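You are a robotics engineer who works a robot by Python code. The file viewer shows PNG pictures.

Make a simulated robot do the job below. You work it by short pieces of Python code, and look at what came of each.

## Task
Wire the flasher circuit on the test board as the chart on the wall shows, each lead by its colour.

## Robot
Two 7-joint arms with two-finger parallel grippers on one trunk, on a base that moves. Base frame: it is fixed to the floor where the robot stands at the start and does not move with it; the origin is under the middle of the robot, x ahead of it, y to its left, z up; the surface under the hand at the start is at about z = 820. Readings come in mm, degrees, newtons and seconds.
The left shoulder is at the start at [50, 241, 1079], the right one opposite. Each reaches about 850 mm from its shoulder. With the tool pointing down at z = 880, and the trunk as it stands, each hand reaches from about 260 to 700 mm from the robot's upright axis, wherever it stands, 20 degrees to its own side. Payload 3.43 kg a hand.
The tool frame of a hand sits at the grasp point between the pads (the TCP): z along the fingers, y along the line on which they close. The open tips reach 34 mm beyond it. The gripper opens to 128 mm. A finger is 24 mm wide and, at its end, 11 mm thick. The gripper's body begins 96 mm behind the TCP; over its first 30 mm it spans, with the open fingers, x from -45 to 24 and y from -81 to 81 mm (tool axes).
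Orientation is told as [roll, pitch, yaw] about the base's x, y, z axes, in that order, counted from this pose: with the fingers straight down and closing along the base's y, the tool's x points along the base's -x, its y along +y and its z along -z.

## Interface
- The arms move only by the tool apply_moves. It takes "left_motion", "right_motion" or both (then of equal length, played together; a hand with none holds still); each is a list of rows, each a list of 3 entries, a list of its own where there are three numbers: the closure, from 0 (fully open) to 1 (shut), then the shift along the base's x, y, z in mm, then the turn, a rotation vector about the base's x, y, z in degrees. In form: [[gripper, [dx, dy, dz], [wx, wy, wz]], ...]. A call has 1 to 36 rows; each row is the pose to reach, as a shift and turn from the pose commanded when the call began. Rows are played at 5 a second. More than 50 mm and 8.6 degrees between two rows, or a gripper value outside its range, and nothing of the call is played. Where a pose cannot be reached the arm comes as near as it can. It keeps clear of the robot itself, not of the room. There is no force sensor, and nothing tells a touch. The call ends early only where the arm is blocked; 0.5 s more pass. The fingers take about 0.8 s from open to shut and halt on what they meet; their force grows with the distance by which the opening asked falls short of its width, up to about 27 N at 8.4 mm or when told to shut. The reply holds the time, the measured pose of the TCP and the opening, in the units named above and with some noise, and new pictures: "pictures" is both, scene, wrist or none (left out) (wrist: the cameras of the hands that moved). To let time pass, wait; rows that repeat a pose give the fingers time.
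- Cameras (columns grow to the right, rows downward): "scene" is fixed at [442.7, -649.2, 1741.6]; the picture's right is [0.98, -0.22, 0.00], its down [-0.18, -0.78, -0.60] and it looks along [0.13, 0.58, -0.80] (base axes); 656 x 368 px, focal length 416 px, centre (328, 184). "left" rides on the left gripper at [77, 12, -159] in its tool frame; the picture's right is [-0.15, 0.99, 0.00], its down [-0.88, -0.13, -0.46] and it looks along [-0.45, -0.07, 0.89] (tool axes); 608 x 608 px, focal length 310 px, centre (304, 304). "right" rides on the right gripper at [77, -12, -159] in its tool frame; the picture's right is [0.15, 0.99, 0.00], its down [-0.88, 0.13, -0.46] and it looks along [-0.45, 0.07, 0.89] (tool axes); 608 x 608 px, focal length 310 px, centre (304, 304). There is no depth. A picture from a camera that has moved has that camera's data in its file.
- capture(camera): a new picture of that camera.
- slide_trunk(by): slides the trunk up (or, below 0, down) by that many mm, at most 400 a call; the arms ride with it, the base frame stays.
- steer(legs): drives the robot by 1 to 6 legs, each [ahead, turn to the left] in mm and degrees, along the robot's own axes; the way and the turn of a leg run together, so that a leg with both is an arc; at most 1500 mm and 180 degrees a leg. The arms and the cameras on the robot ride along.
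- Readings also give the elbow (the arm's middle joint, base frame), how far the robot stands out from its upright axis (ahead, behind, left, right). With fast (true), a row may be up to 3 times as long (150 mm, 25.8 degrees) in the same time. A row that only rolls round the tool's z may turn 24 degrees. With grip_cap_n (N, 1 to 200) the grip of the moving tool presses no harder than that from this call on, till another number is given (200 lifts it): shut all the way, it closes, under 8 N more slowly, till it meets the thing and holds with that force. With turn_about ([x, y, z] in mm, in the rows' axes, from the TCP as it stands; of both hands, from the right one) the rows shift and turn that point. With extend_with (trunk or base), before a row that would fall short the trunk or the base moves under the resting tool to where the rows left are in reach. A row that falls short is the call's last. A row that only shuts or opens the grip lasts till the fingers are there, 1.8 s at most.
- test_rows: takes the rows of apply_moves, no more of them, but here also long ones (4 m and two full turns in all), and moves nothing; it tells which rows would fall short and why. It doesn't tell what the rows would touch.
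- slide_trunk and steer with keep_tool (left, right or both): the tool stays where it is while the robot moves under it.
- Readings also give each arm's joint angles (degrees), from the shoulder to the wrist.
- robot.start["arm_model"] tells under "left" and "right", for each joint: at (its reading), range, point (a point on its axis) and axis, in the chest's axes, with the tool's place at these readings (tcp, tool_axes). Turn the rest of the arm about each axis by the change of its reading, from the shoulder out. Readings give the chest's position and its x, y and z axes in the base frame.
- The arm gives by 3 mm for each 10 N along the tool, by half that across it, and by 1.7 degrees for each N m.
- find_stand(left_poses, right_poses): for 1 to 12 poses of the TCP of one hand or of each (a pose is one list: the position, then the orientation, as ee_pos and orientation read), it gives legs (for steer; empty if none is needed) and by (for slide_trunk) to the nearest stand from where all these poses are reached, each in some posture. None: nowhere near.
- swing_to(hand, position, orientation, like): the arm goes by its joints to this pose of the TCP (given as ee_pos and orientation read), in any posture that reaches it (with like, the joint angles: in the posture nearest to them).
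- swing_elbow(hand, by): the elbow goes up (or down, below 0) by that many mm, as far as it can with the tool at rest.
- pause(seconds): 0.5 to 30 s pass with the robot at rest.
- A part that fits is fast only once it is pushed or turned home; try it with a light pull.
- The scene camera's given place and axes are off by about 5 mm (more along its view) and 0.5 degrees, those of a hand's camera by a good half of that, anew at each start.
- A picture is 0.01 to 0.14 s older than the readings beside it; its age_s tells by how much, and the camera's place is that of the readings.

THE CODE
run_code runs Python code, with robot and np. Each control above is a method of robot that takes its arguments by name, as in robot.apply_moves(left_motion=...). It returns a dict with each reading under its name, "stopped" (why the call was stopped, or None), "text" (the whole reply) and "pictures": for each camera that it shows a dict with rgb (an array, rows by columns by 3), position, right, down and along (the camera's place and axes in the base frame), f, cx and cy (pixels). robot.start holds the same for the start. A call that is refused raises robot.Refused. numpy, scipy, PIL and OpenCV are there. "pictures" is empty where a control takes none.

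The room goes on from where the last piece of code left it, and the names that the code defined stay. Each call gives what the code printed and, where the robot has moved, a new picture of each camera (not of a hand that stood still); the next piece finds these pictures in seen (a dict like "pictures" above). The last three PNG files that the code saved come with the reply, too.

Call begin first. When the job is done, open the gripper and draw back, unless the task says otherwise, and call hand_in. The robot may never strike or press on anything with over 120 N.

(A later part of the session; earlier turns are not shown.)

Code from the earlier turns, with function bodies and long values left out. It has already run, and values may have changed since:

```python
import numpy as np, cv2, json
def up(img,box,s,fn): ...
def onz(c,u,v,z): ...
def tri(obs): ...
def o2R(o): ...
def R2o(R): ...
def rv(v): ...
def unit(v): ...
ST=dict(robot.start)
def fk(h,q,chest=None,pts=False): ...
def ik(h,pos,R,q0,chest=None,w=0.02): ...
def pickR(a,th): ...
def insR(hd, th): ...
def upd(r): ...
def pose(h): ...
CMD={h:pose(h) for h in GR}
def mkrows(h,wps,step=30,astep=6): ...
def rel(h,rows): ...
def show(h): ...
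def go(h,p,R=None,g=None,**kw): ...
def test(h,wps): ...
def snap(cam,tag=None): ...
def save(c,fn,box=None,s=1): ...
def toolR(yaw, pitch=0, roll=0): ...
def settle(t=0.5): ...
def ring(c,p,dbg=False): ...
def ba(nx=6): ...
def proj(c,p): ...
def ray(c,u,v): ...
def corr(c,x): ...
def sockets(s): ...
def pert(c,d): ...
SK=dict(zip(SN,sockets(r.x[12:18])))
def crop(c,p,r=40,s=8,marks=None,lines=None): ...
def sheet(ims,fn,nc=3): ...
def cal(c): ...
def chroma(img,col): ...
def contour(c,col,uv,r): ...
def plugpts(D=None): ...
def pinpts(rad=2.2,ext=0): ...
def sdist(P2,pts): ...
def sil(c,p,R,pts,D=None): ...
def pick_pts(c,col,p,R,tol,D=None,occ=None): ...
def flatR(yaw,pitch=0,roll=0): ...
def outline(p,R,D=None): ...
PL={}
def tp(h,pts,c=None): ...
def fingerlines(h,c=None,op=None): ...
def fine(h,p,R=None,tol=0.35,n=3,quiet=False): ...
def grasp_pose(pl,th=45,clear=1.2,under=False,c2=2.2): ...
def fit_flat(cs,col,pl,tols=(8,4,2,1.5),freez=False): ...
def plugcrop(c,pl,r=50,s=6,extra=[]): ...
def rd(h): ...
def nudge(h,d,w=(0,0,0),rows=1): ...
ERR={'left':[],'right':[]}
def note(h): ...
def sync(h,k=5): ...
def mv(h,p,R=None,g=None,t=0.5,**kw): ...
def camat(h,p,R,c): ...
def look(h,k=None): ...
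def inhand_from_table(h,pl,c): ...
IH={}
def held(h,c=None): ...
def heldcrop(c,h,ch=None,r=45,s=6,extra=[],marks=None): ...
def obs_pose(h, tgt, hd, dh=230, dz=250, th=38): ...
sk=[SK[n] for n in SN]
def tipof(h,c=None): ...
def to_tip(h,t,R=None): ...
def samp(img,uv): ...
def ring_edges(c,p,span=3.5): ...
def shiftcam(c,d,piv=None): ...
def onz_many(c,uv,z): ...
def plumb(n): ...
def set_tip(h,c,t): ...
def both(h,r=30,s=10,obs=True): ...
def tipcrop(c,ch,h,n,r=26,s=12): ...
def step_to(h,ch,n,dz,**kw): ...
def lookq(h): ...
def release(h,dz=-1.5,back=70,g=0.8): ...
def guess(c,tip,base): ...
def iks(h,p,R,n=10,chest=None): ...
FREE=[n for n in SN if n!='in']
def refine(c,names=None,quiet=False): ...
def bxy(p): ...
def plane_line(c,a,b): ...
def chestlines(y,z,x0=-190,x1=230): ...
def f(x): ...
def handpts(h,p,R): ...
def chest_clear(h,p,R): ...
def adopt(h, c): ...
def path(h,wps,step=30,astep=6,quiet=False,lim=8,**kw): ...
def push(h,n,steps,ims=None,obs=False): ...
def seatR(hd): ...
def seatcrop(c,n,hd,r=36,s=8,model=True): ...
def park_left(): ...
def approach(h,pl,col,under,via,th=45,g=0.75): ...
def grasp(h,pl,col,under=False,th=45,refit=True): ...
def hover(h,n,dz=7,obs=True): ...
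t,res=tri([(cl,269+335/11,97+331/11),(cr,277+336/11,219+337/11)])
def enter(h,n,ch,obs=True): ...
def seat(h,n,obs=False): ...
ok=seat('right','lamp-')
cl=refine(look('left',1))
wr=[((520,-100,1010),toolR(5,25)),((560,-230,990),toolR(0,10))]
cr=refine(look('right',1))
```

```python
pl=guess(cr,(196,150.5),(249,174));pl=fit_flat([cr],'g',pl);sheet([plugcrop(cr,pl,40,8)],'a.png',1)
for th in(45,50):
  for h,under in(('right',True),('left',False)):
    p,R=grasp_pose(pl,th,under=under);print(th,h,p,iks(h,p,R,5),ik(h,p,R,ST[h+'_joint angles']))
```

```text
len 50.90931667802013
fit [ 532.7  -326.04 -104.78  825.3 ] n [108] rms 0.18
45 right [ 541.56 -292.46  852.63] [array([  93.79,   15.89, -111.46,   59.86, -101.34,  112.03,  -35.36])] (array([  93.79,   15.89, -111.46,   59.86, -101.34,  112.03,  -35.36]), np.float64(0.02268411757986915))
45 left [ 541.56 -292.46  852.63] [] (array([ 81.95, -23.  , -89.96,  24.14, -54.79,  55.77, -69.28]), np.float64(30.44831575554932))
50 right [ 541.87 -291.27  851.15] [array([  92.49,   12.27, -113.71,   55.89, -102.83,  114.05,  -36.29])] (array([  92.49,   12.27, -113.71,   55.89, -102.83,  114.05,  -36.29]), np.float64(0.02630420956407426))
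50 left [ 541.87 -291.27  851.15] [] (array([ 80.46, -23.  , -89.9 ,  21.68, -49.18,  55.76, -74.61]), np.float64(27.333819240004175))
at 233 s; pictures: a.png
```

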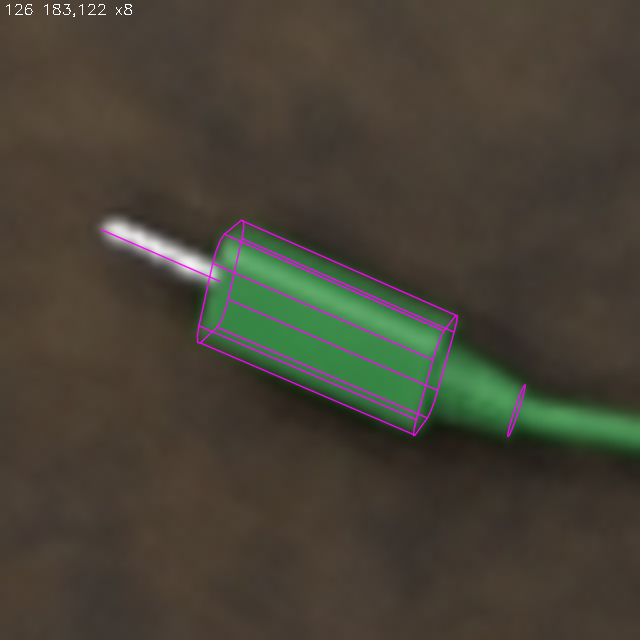

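```python
def approach_under(h,pl,col,via,th=45,g=0.75):
    p,R=grasp_pose(pl,th,under=True,c2=2.6)
    w=[(a,b,g) for a,b in via]+[(p+[0,0,70],R,g)]
    r=test(h,w+[(p,R)])
    assert 'every row' in r['text']
    path(h,w);settle();ERR[h]=[];note(h);ims=[]
    for dz in (45,25,10):
        mv(h,p+[0,0,dz],R,step=12);c=look(h,4);cr=refine(c);print('hand-cmd',c['hand'][0]-CMD[h][0],cr['hand'][0]-CMD[h][0])
        try: fit_flat([c],col,pl,tols=(4,2,1.5))
        except Exception as e: print(e)
        ims.append(plugcrop(c,pl,36,8,extra=fingerlines(h,{'pose':{h:c['hand']}})))
    sheet(ims,'a.png',3)
approach_under('right',pl,'g',[((545,-270,985),toolR(-55,30))])
```

```text
every row is in reach
right pos [ 541.5 -290.1  924. ] ori [-0.2, -45.3, -104.8] err [-0.16  1.97  1.37] [-0.3  0.2 -0.2] open 32.5 q [111.1, 9.7, -133.8, 60.4, -78.0, 105.3, -39.0] elb [341.7, -281.0, 1178.8] chest [-0.1, -0.3, 1083.3]
right at [ 541.66 -292.07  897.63] err [ 1.54  1.37  0.77 -0.18  0.12  0.21] open 32.5 chest z 1083.3
right 127 shift [ 0.17  0.43 -0.49 -0.02 -0.01  0.03 -0.07] {'B': 40} rms 0.07
hand-cmd [0.74 1.62 1.27] [0.91 2.06 0.78]
fit [ 532.24 -326.24 -104.61  825.3 ] n [75] rms 0.31
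right at [ 541.66 -292.07  877.63] err [-0.16  1.37  0.67 -0.18  0.12  0.11] open 32.5 chest z 1083.3
right 128 shift [ 0.39  0.48 -0.45  0.03 -0.03  0.03 -0.08] {'B': 39} rms 0.12
hand-cmd [0.44 1.54 1.07] [0.83 2.02 0.62]
fit [ 532.13 -325.61 -104.29  825.3 ] n [74] rms 0.38
right at [ 541.66 -292.07  862.63] err [ 0.74  0.77  2.67 -0.18  0.12  0.11] open 32.5 chest z 1083.3
right 129 shift [ 0.09  0.21 -0.44  0.06  0.02  0.01 -0.1 ] {'B': 40} rms 0.16
hand-cmd [0.51 1.35 1.47] [0.6  1.56 1.03]
fit [ 532.72 -325.44 -103.73  825.3 ] n [70] rms 0.39
at 241 s; pictures: scene, right, a.png
```

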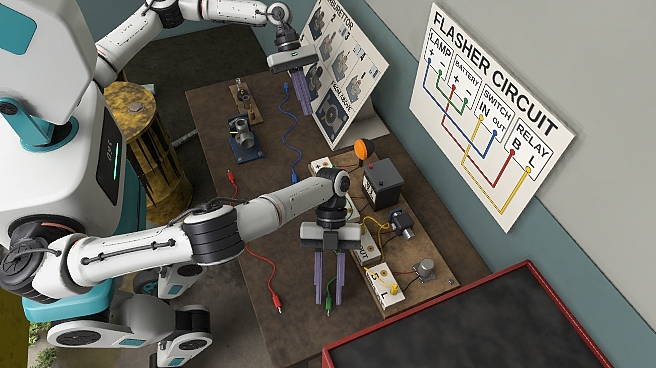

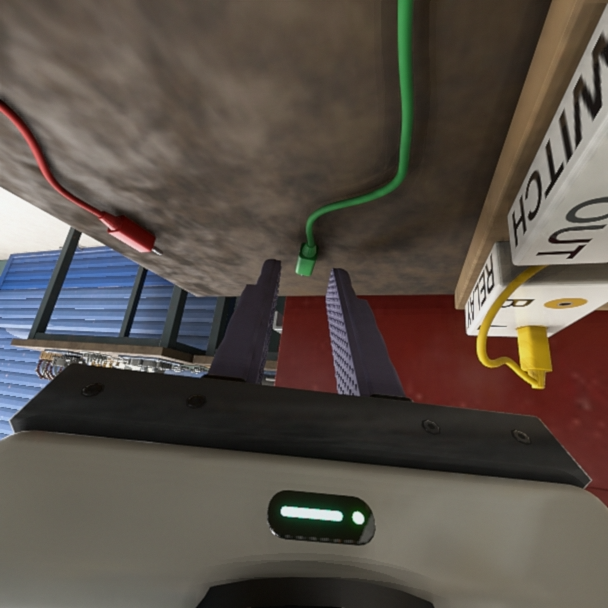

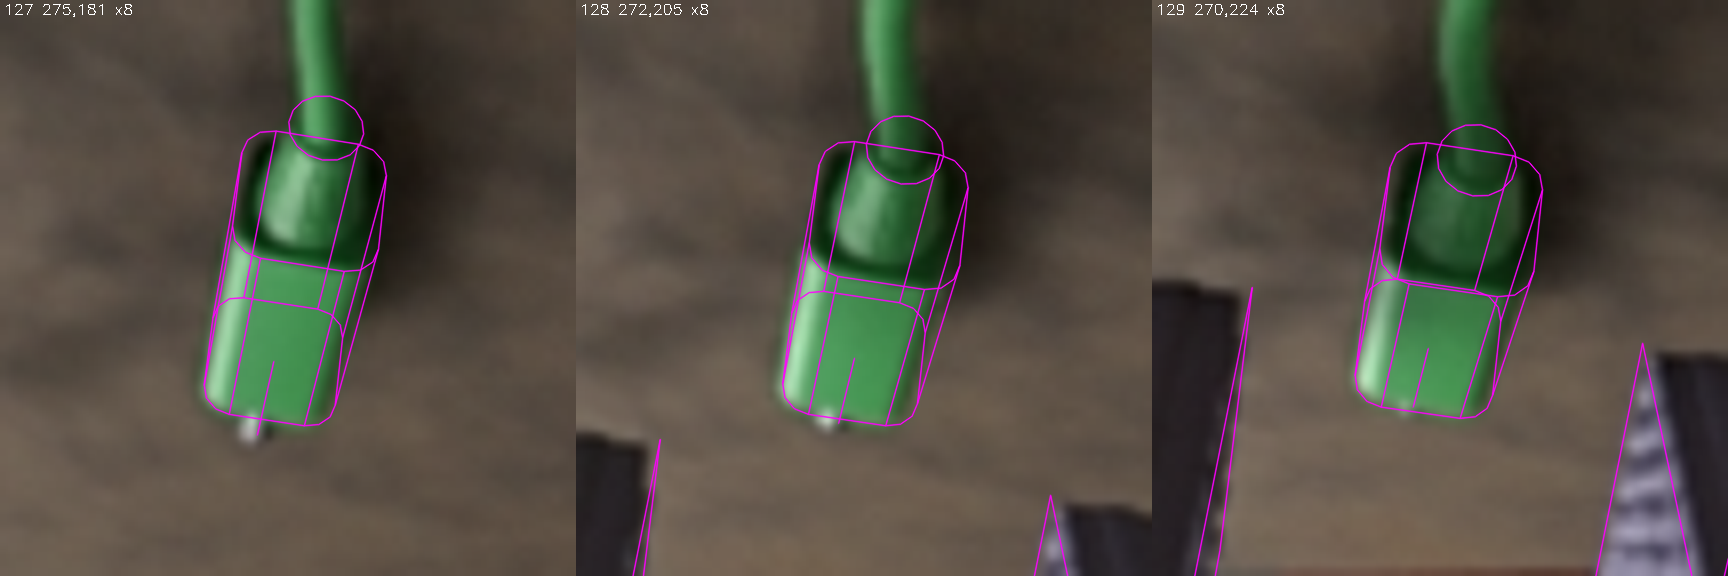

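```python
print(sync('right',4));pl[:2]=(532.5,-325.9);pl[3]=-104.5
grasp('right',pl,'g',under=True,refit=False)
R=toolR(189.5,-45)
wr=[((548,-280,935),toolR(-110,35)),((565,-240,975),toolR(-135,5)),((580,-175,985),toolR(-160,-25)),(to_tip('right',SK['bat-']+[-35,-8,55],R),R)]
test('right',wr);path('right',wr,step=15,astep=5);settle();ERR['right']=[];note('right')
p,R=obs_pose('left',SK['bat-'],-80,270,265,44);print(p)
wl=[(p+[-10,30,30],R),(p,R)]
test('left',wl);path('left',wl);settle();ERR['left']=[];note('left')
cl=refine(look('left',1));cr=lookq('right')
sheet([heldcrop(cl,'right',cr,r=45,s=8,marks=sk),heldcrop(cr,'right',r=45,s=8,marks=sk)],'a.png',2)
```

```text
[ 0.51  1.35  1.47 -0.2   0.13  0.14]
right at [ 541.3  -291.89  855.63] err [ 0.1  -0.71 -0.53 -0.18  0.12 -0.17] open 32.5 chest z 1083.3
right at [ 541.3  -291.89  852.63] err [ 0.7  -0.31 -0.23 -0.29  0.08 -0.1 ] open 32.7 chest z 1083.3
in hand [-5.24 -0.13 43.86]
right at [ 541.3  -291.89  852.63] err [ 0.6  -0.01 -0.53 -0.29  0.08 -0.2 ] open 10.6 chest z 1083.3
right at [ 541.3  -291.89  882.63] err [ 0.7   0.79 -1.53 -0.19  0.05 -0.2 ] open 10.6 chest z 1083.3
every row is in reach
right pos [ 579.2 -115.2  960.9] ori [0.2, 45.0, -170.6] err [-0.77 -0.34 -1.63] [-0.1 -0.  -0.2] open 10.6 q [125.9, 31.1, -125.1, 110.6, -114.3, 50.4, 82.6] elb [276.9, -387.4, 1233.6] chest [-0.2, -0.4, 1083.2]
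[616.7  113.43 959.04]
every row is in reach
left pos [617.3 113.9 959.9] ori [0.1, 44.1, 100.3] err [0.6  0.47 0.86] [-0.1  0.1  0.2] open 0.0 q [102.9, 33.2, -106.4, 62.3, -37.7, 62.7, -63.2] elb [312.9, 392.5, 1139.3] chest [-0.4, -0.0, 1086.3]
left 133 shift [ 1.24 -0.1   0.26  0.16 -0.   -0.03  0.01] {'lamp+': 20, 'bat+': 28, 'bat-': 36, 'out': 23, 'B': 13} rms 0.13
at 254 s; pictures: scene, right, left, g.png, a.png
```

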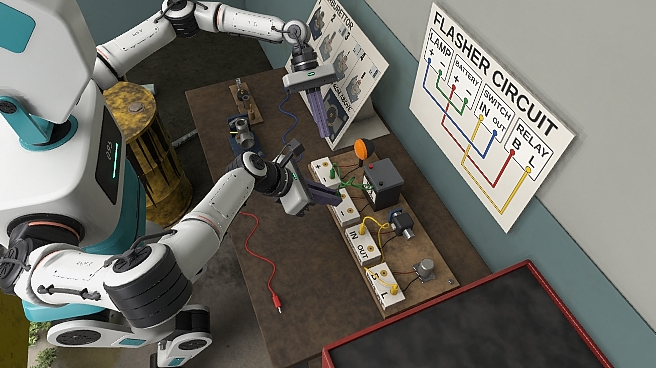

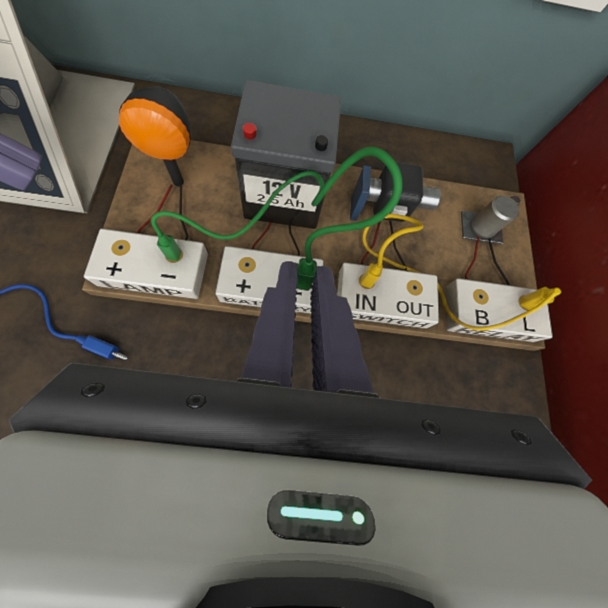

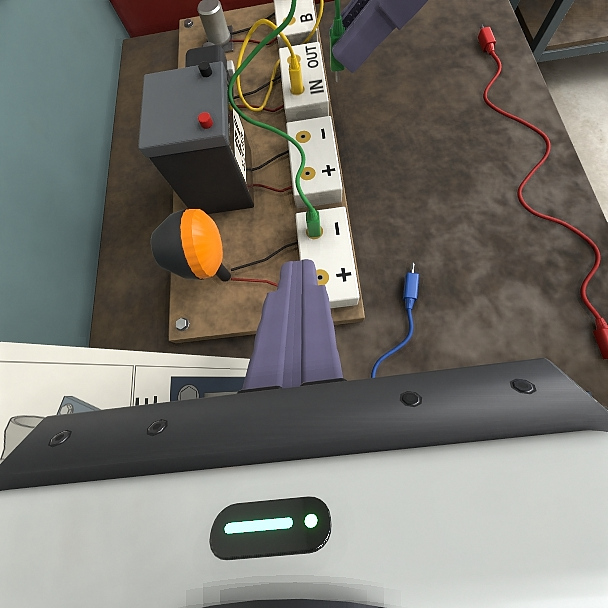

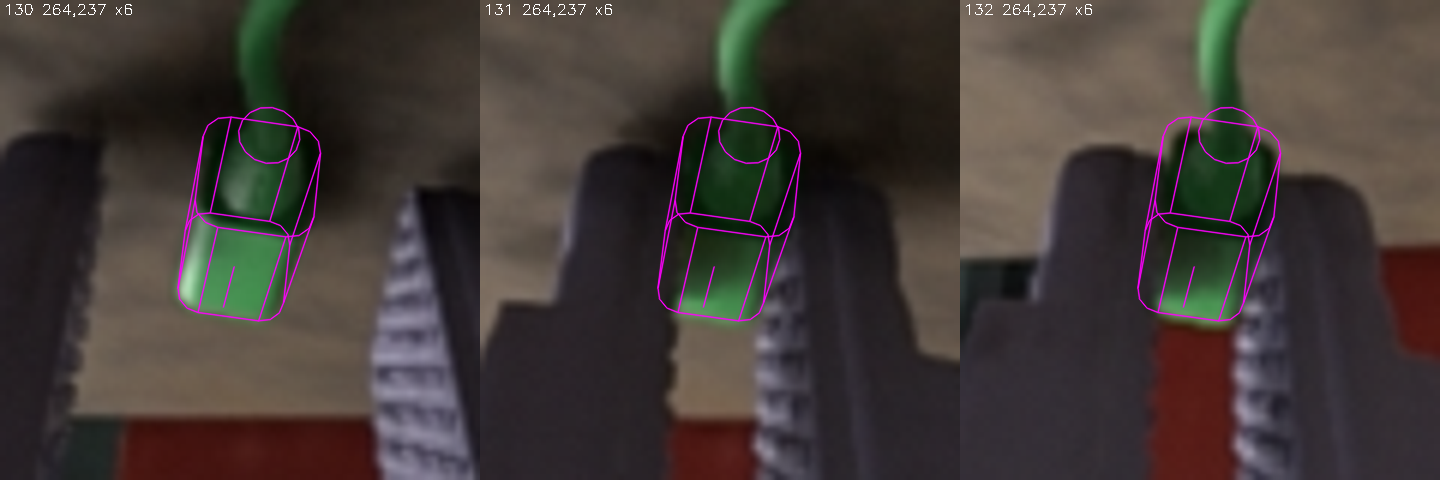

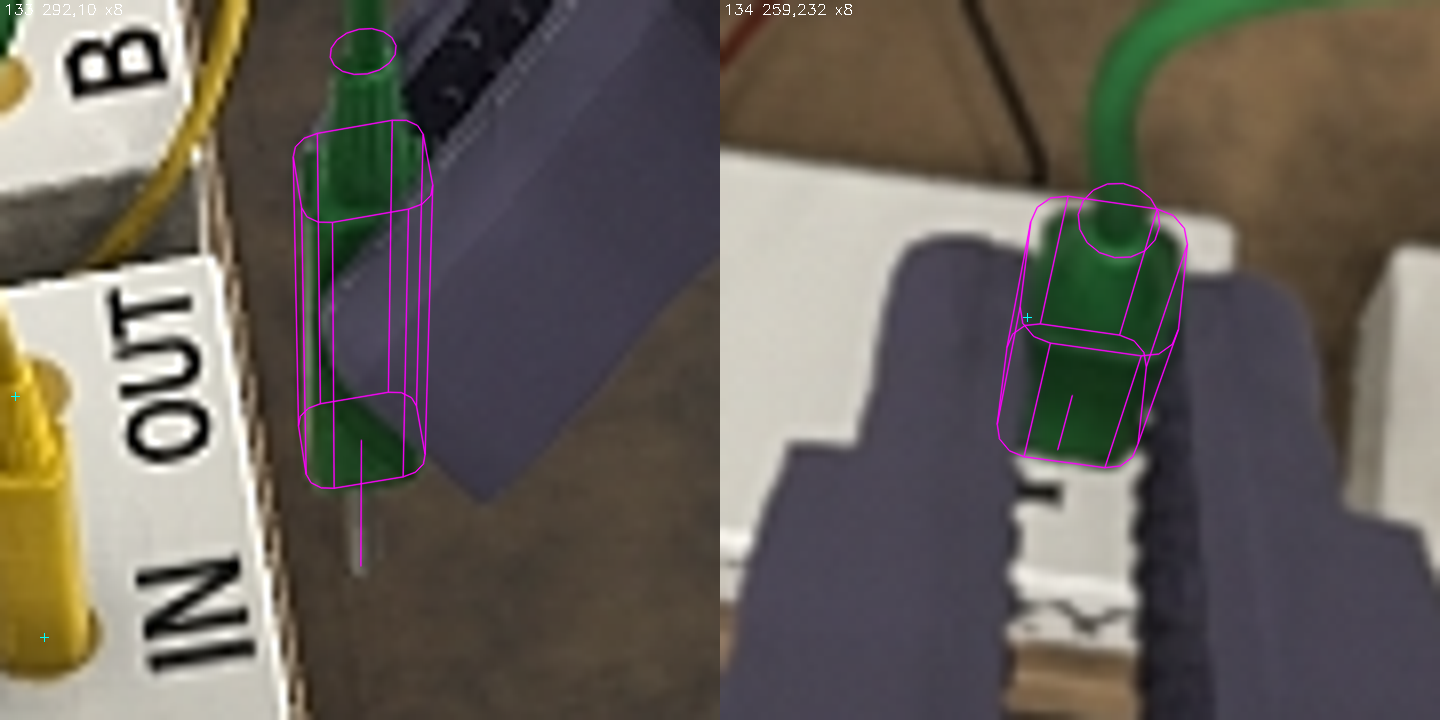

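```python
IH['right']=(IH['right'][0]+IH['right'][1][:,0]*0.8,IH['right'][1]);print(adopt('right',cr))
cr,cl=hover('right','bat-');save(cl,'b.png',(120,0,480,300),3)
```

```text
[-0.73 -0.18 -1.15]
left 136 shift [ 1.23  0.01  0.48  0.18  0.02 -0.02  0.03] {'lamp+': 20, 'bat+': 37, 'bat-': 37, 'out': 14, 'B': 17} rms 0.16
tip [ 0.39 -0.4   6.39]
at 256 s; pictures: scene, right, a.png, b.png
```

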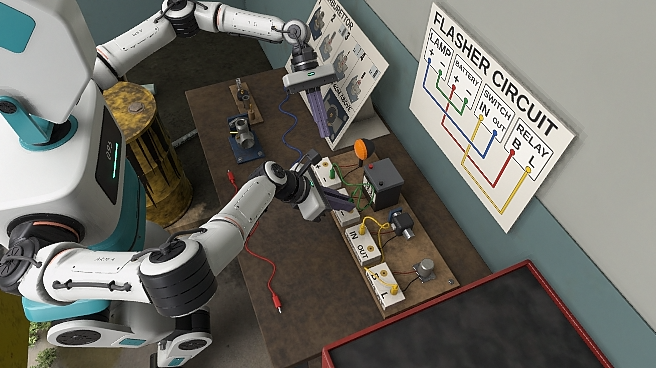

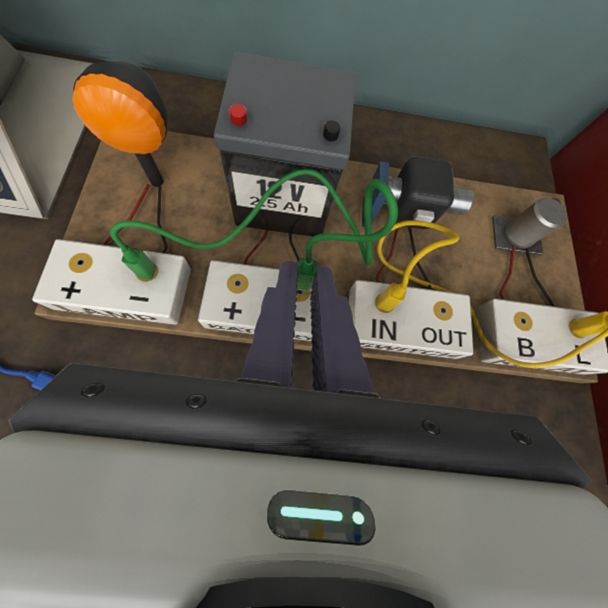

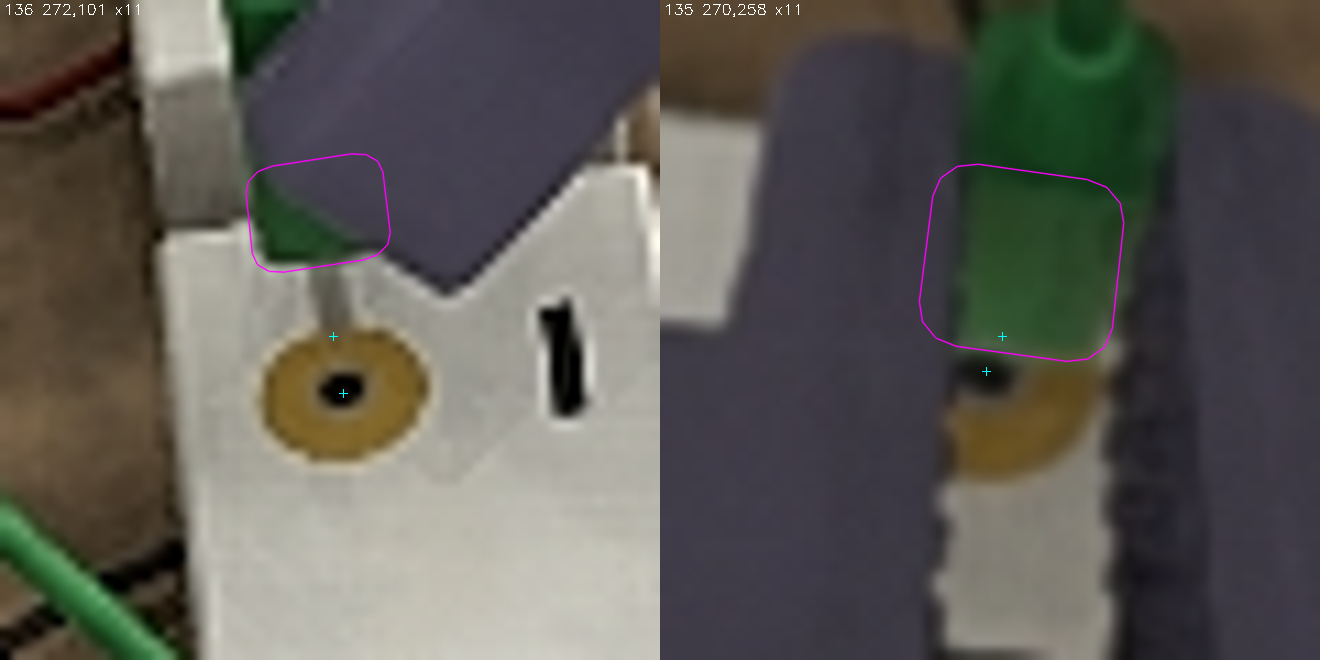

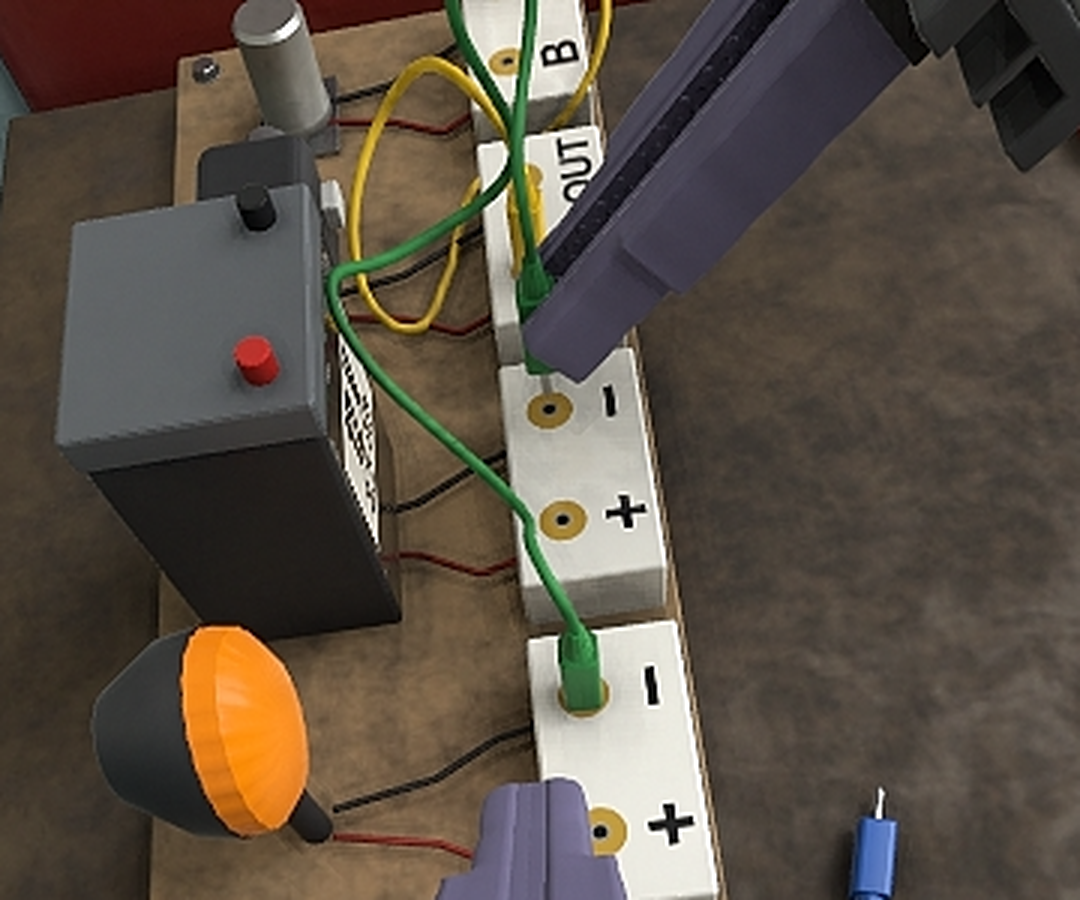

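```python
cr=enter('right','bat-',cr)
```

```text
move [-0.39  0.4  -4.39]
right at [ 614.58 -106.46  910.94] err [ 0.72  0.56  0.66 -0.16  0.08 -0.24] open 10.6 chest z 1086.3
tip [ 0.28 -0.42  2.46]
right at [ 614.36 -106.12  909.94] err [ 0.04 -0.28 -0.94 -0.16  0.08 -0.24] open 10.6 chest z 1086.3
right at [ 614.36 -106.12  904.48] err [ 1.14  0.12  0.82 -0.02 -0.31 -0.17] open 10.6 chest z 1086.3
tip [ 0.21  0.37 -2.83]
at 260 s; pictures: scene, right, a.png
```

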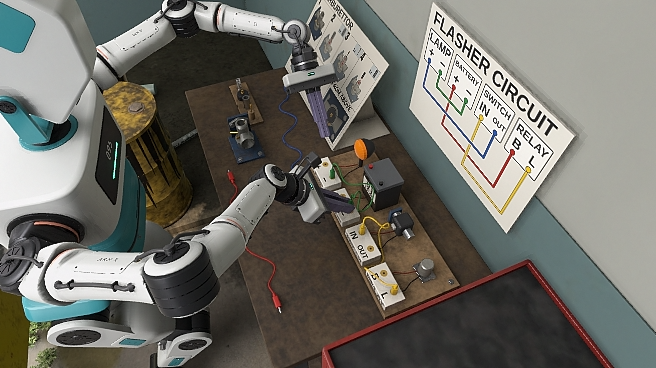

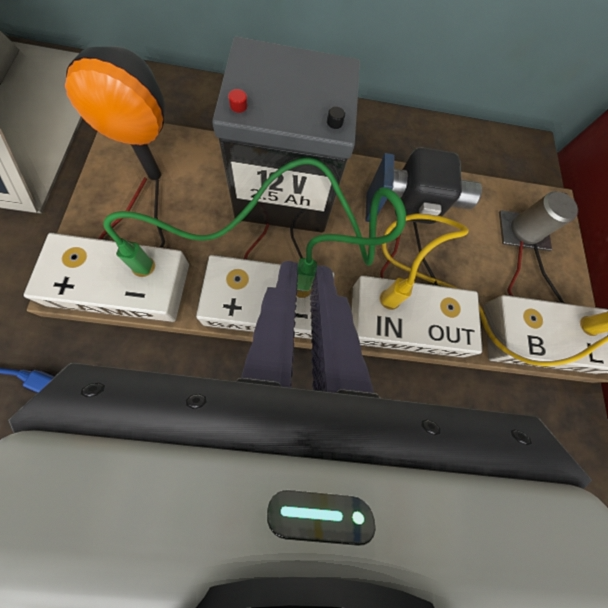

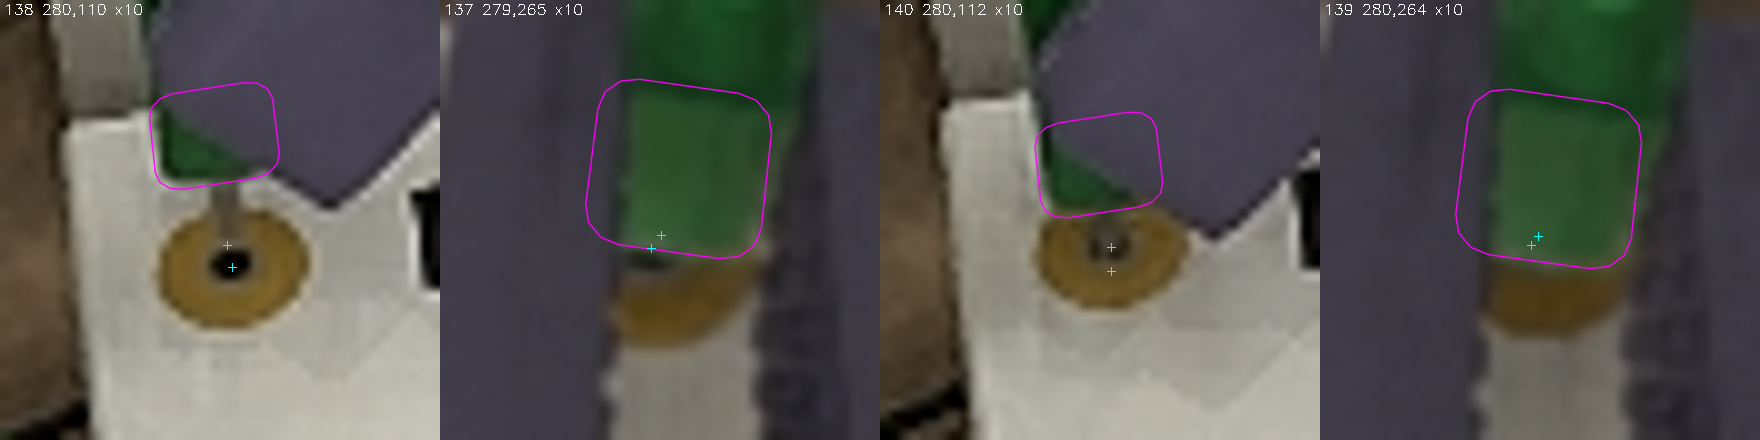

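```python
FREE.remove('bat-');ok=seat('right','bat-',True);print(ok)
```

```text
cmd tip [-0.62  0.74 -7.85] seen [ 0.19  0.37 -6.75] read [0.44 1.62 1.12] open 10.6
cmd tip [ -0.62   0.74 -11.85] seen [ 0.15  0.36 -7.92] read [0.54 0.62 4.02] open 10.6
cmd tip [ -0.62   0.74 -14.85] seen [ 0.14  0.36 -8.96] read [0.74 0.32 5.32] open 10.6
cmd tip [ -0.62   0.74 -16.85] seen [ 0.17  0.38 -9.69] read [1.44 1.42 7.72] open 10.6
cmd tip [ -0.62   0.74 -18.35] seen [  0.16   0.37 -12.65] read [-0.66  1.02  5.62] open 10.6
cmd tip [ -0.62   0.74 -19.85] seen [  0.16   0.36 -13.6 ] read [0.44 0.52 6.72] open 10.6
cmd tip [ -0.62   0.74 -21.35] seen [  0.16   0.37 -13.62] read [0.34 0.62 8.12] open 10.6
bottomed -13.616805016778585 lag 6.7183304366219545
cmd tip [ -0.62   0.74 -13.14] seen [  0.22   0.37 -13.63] read [0.84 0.62 0.3 ] open 10.6
cmd tip [ -0.62   0.74 -18.64] seen [  0.18   0.37 -13.64] read [0.54 0.52 5.5 ] open 10.6
cmd tip [ -0.62   0.74 -14.64] seen [  0.2    0.36 -13.64] read [0.84 0.62 1.7 ] open 10.6
True
at 273 s; pictures: scene, right, a.png
```

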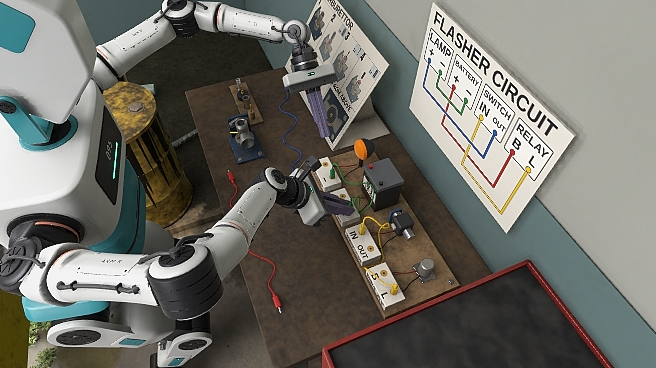

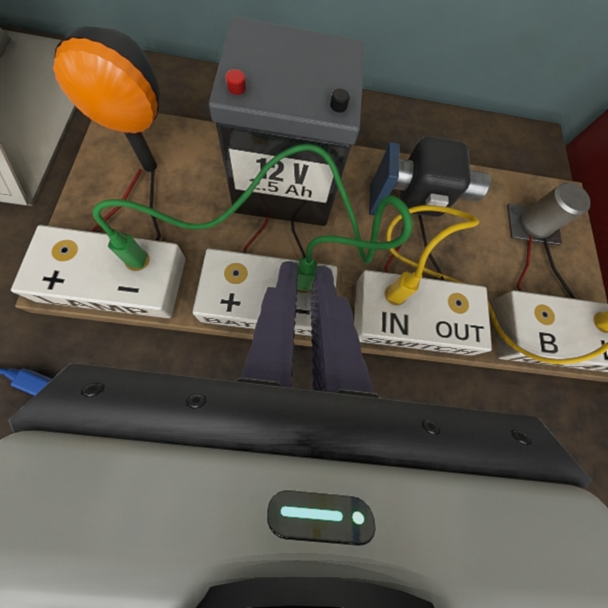

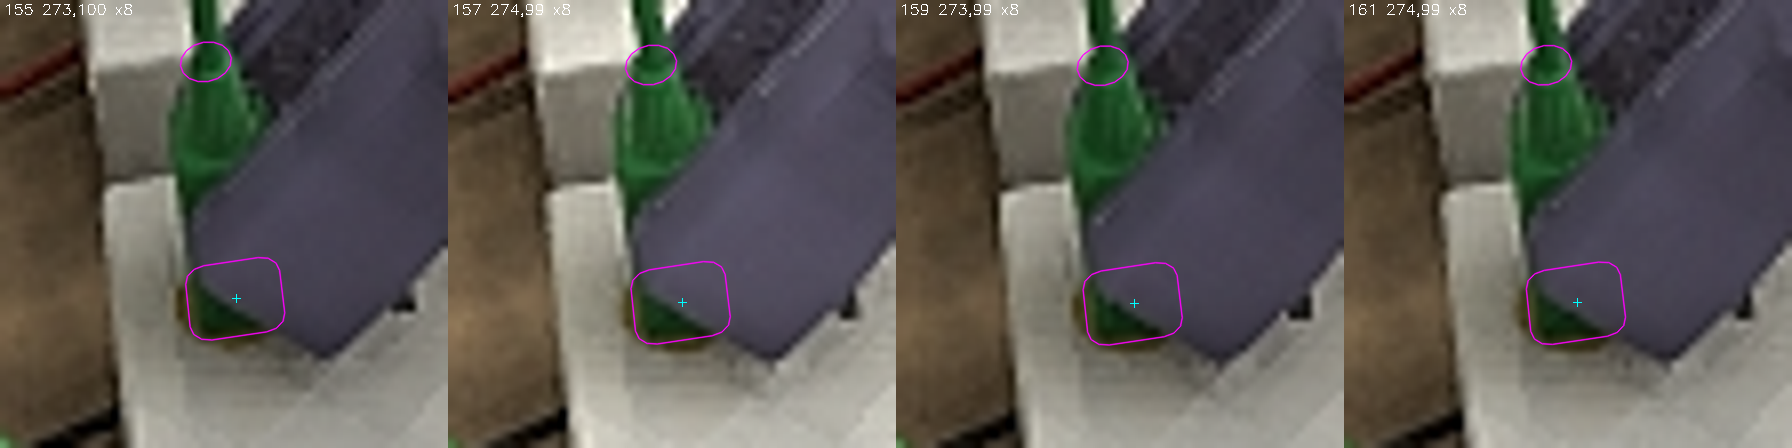

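```python
release('right',dz=0.7,back=75)
cl=refine(look('left',1));cr=refine(look('right',1))
sheet([seatcrop(cl,'bat-',9.5),seatcrop(cl,'bat-',9.5,model=False),seatcrop(cr,'bat-',9.5)],'b.png',3)
park_left()
pl=np.r_[PL['rL'][:2],825.3,PL['rL'][3],0,0]
pl=approach('right',pl,'r',False,[((500,-80,1000),toolR(205,-40)),((420,0,990),toolR(250,-40))])
```

```text
right at [ 562.05 -114.87  947.43] err [ 0.75 -0.53 -0.73 -0.12 -0.12 -0.14] open 25.5 chest z 1084.3
left 162 shift [ 1.14 -0.02  0.2   0.15 -0.05 -0.02  0.01] {'lamp+': 20, 'bat+': 40, 'B': 23} rms 0.14
right 163 shift [-0.42 -0.19  0.46  0.07 -0.01 -0.18 -0.13] {'lamp+': 40, 'bat+': 40, 'out': 40, 'B': 40} rms 0.07
every row is in reach
right pos [361.2  79.6 923.6] ori [0.2, 44.8, -79.0] err [ 1.87 -0.24  0.97] [-0.2 -0.2 -0.1] open 32.9 q [100.1, 29.0, -99.5, 111.3, -62.4, 41.4, -30.5] elb [328.3, -372.8, 1129.0] chest [-1.0, 1.0, 1082.9]
right at [359.33  79.84 892.63] err [ 1.37  0.56  0.07 -0.18 -0.11 -0.02] open 32.9 chest z 1082.9
fit [353.88 114.67  99.86 825.3 ] n [104] rms 0.21
right at [359.82  80.45 874.63] err [ 0.28  0.25  0.27 -0.17 -0.17  0.  ] open 32.9 chest z 1082.9
fit [354.11 115.13  99.51 825.3 ] n [110] rms 0.25
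right at [359.84  80.88 862.63] err [-0.44 -0.38  0.47 -0.06  0.35 -0.15] open 32.9 chest z 1082.9
fit [353.11 115.18  99.67 825.3 ] n [114] rms 0.24
at 288 s; pictures: scene, right, left, b.png, a.png
```

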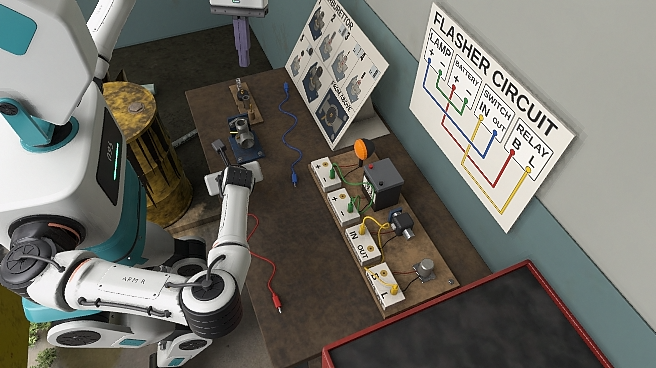

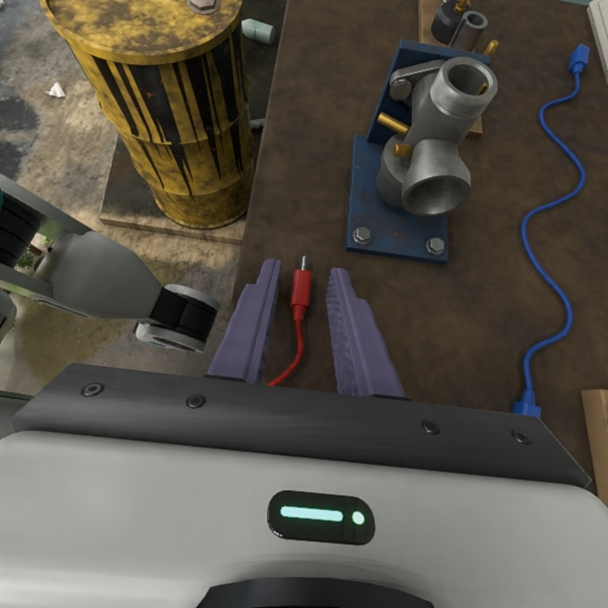

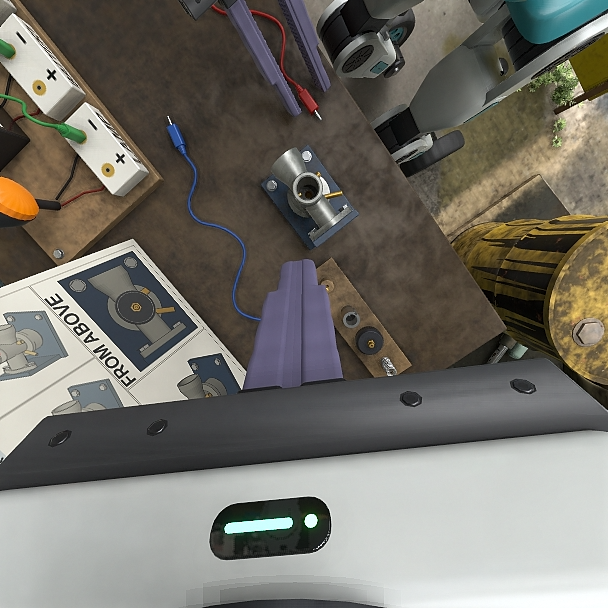

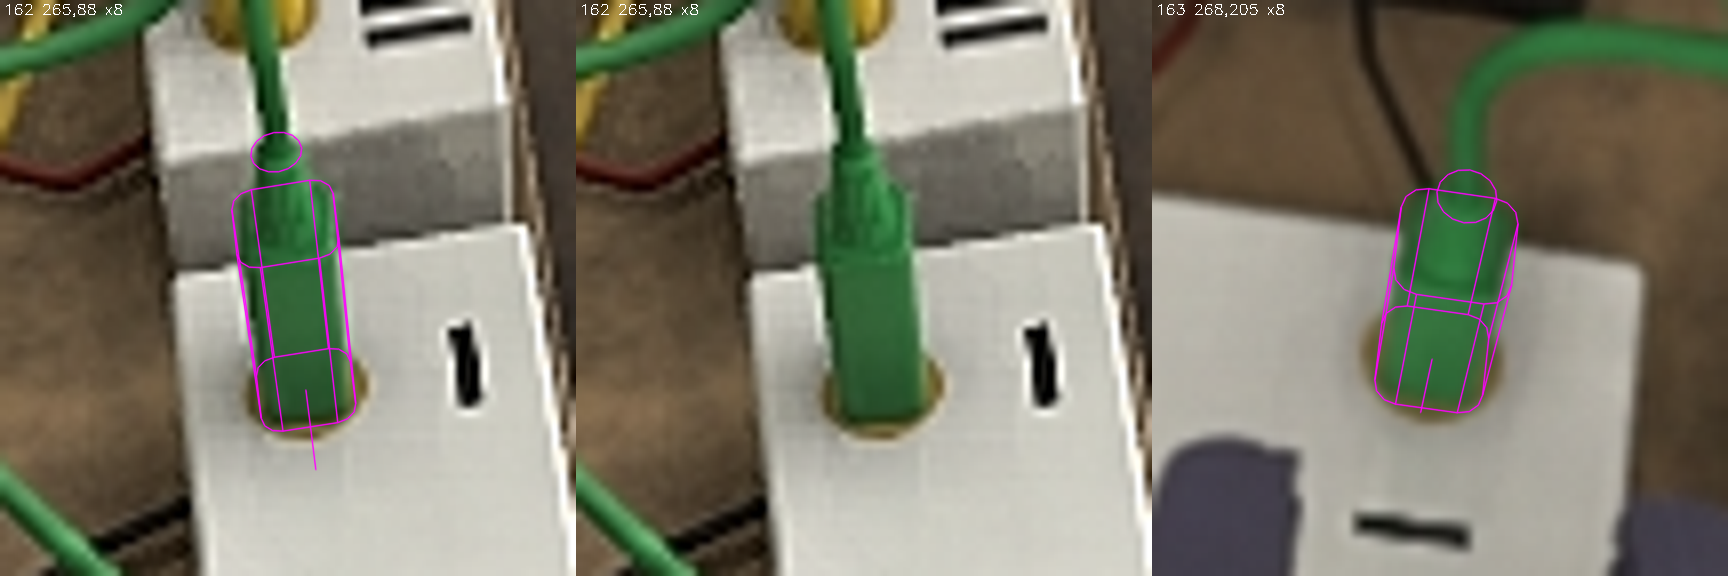

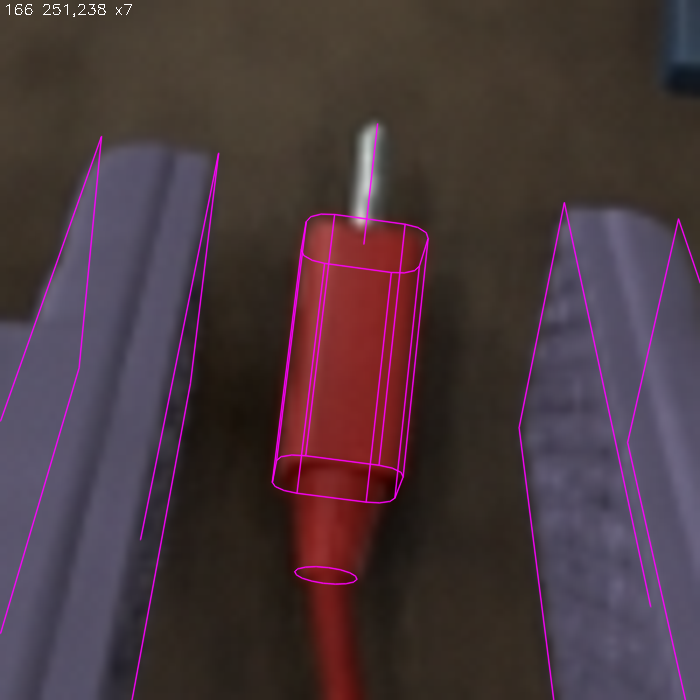

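```python
grasp('right',pl,'r')
R=toolR(9.5,45)
wr=[((385,55,915),toolR(-70,-35)),((445,10,935),toolR(-45,-5)),((510,-35,945),toolR(-15,25)),(to_tip('right',SK['bat+']+[-45,-7,40],R),R)]
test('right',wr);path('right',wr,step=20,astep=5);settle();ERR['right']=[];note('right')
p,R=obs_pose('left',SK['bat+'],-78,260,262,43);print(p)
wl=[(p+[-40,20,70],toolR(95,-35)),(p,R)]
test('left',wl);path('left',wl);settle();ERR['left']=[];note('left')
cl=refine(look('left',1));cr=lookq('right')
sheet([heldcrop(cl,'right',cr,r=45,s=8,marks=sk),heldcrop(cr,'right',r=45,s=8,marks=sk)],'a.png',2)
```

```text
right at [359.01  80.55 855.63] err [-0.41  0.95  0.07 -0.06  0.35 -0.32] open 32.9 chest z 1082.9
right at [359.01  80.55 852.63] err [-0.01  1.05  0.97 -0.06  0.35 -0.32] open 32.9 chest z 1082.9
fit [353.09 115.09  99.53 825.3 ] n [123] rms 0.26
in hand [ 4.87  0.34 44.  ]
right at [359.01  80.55 852.63] err [-0.01  0.55  0.57  0.47  0.22 -0.33] open 10.5 chest z 1082.9
right at [359.01  80.55 882.63] err [-1.21  0.25 -1.13  0.47  0.22 -0.23] open 10.5 chest z 1080.2
every row is in reach
right pos [560.5 -66.4 946. ] ori [0.6, -45.0, 9.0] err [-1.16 -0.2  -1.37] [ 0.4  0.1 -0.1] open 10.5 q [118.2, 26.7, -116.5, 111.2, -118.7, 58.8, -92.0] elb [304.8, -364.1, 1211.8] chest [0.5, -0.1, 1083.7]
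[602.78 152.78 955.13]
every row is in reach
left pos [604.2 151.7 955.6] ori [0.5, 42.9, 102.1] err [ 1.42 -1.08  0.47] [ 0.   0.4 -0.2] open 0.0 q [105.3, 39.5, -109.1, 68.0, -38.1, 62.3, -62.8] elb [293.6, 423.2, 1146.1] chest [-0.1, -1.4, 1083.9]
left 170 shift [-0.64  0.61 -0.8  -0.01  0.04 -0.03  0.  ] {'lamp+': 40, 'bat+': 40, 'out': 11} rms 0.09
at 302 s; pictures: scene, right, left, g.png, a.png
```

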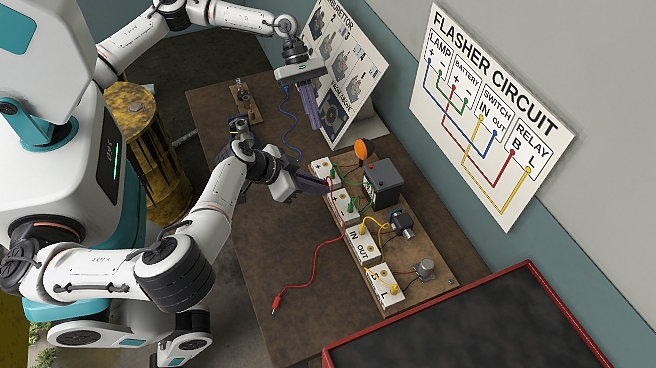

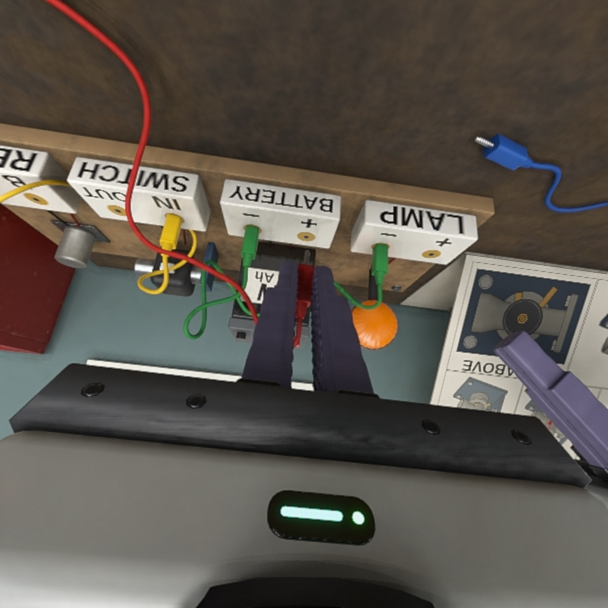

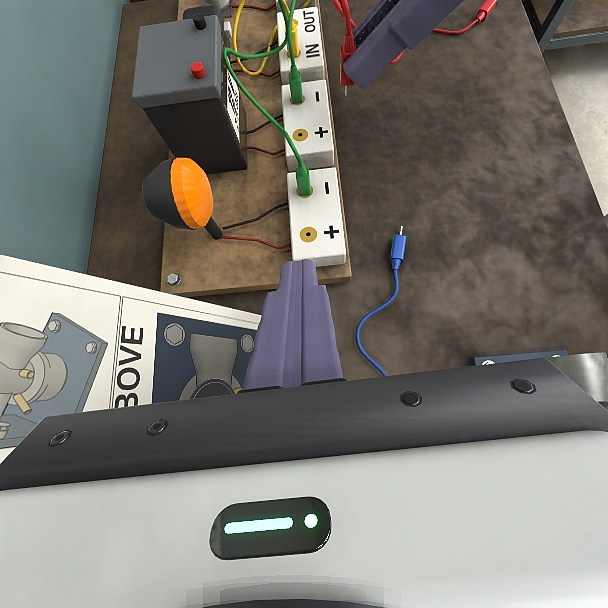

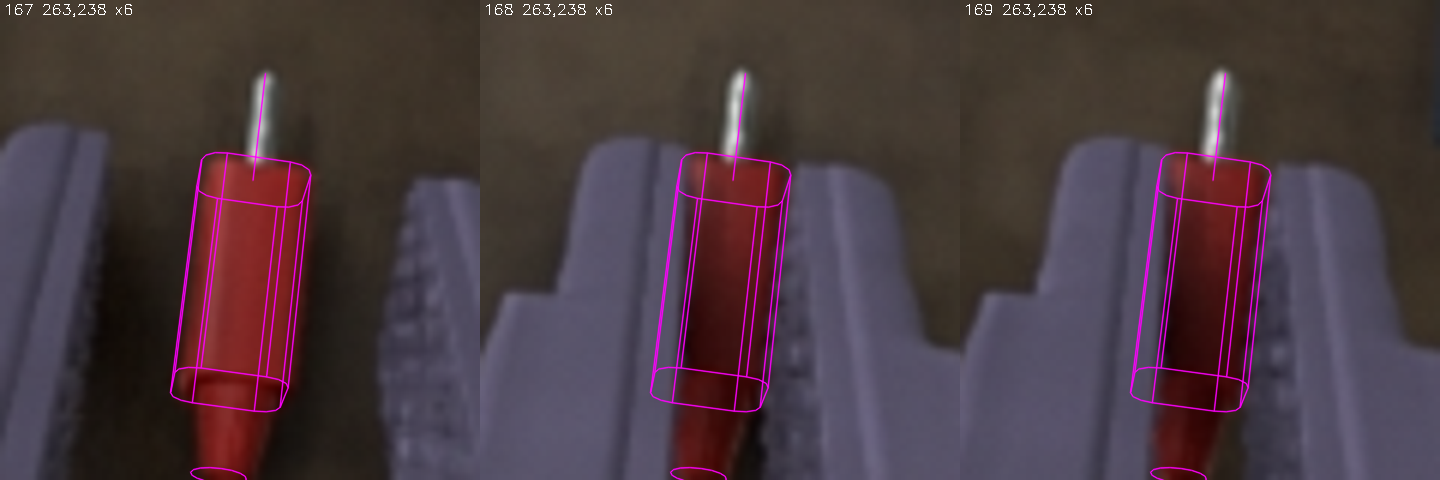

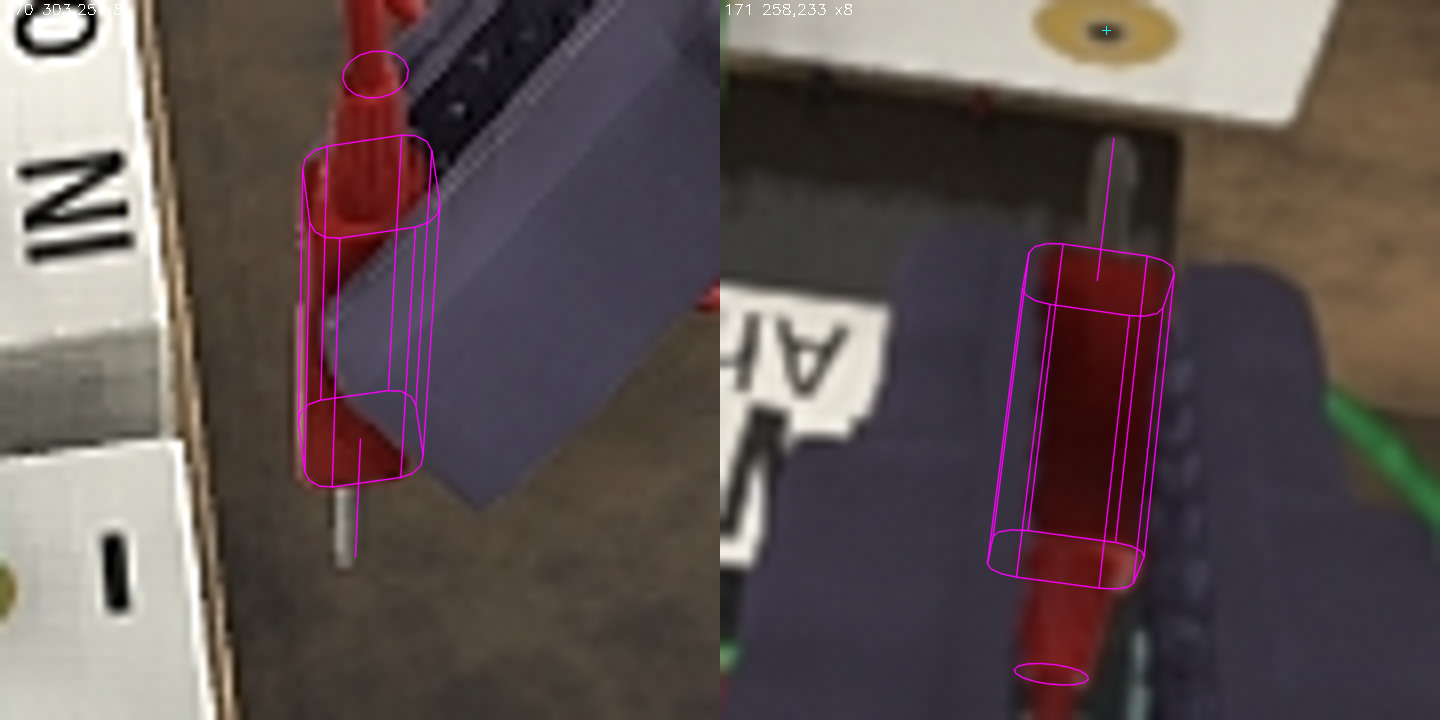

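```python
t,res=tri([(cl,303+346/8,25+566/8),(cr,258+394/8,233+138/8)]);print(res);set_tip('right',cr,t)
print(adopt('right',cr))
cr,cl=hover('right','bat+',6);save(cl,'b.png',(120,0,480,300),2)
```

```text
[array([-0.1, -0.1]), array([ 0.1, -0.1])]
in-hand change [-0.32  0.15  1.28]
[-1.51 -1.4  -1.43]
left 173 shift [-0.66  0.58 -0.8  -0.02  0.03 -0.03  0.02] {'lamp+': 40, 'bat+': 38, 'out': 13} rms 0.12
tip [0.67 0.73 7.02]
at 304 s; pictures: scene, right, a.png, b.png
```

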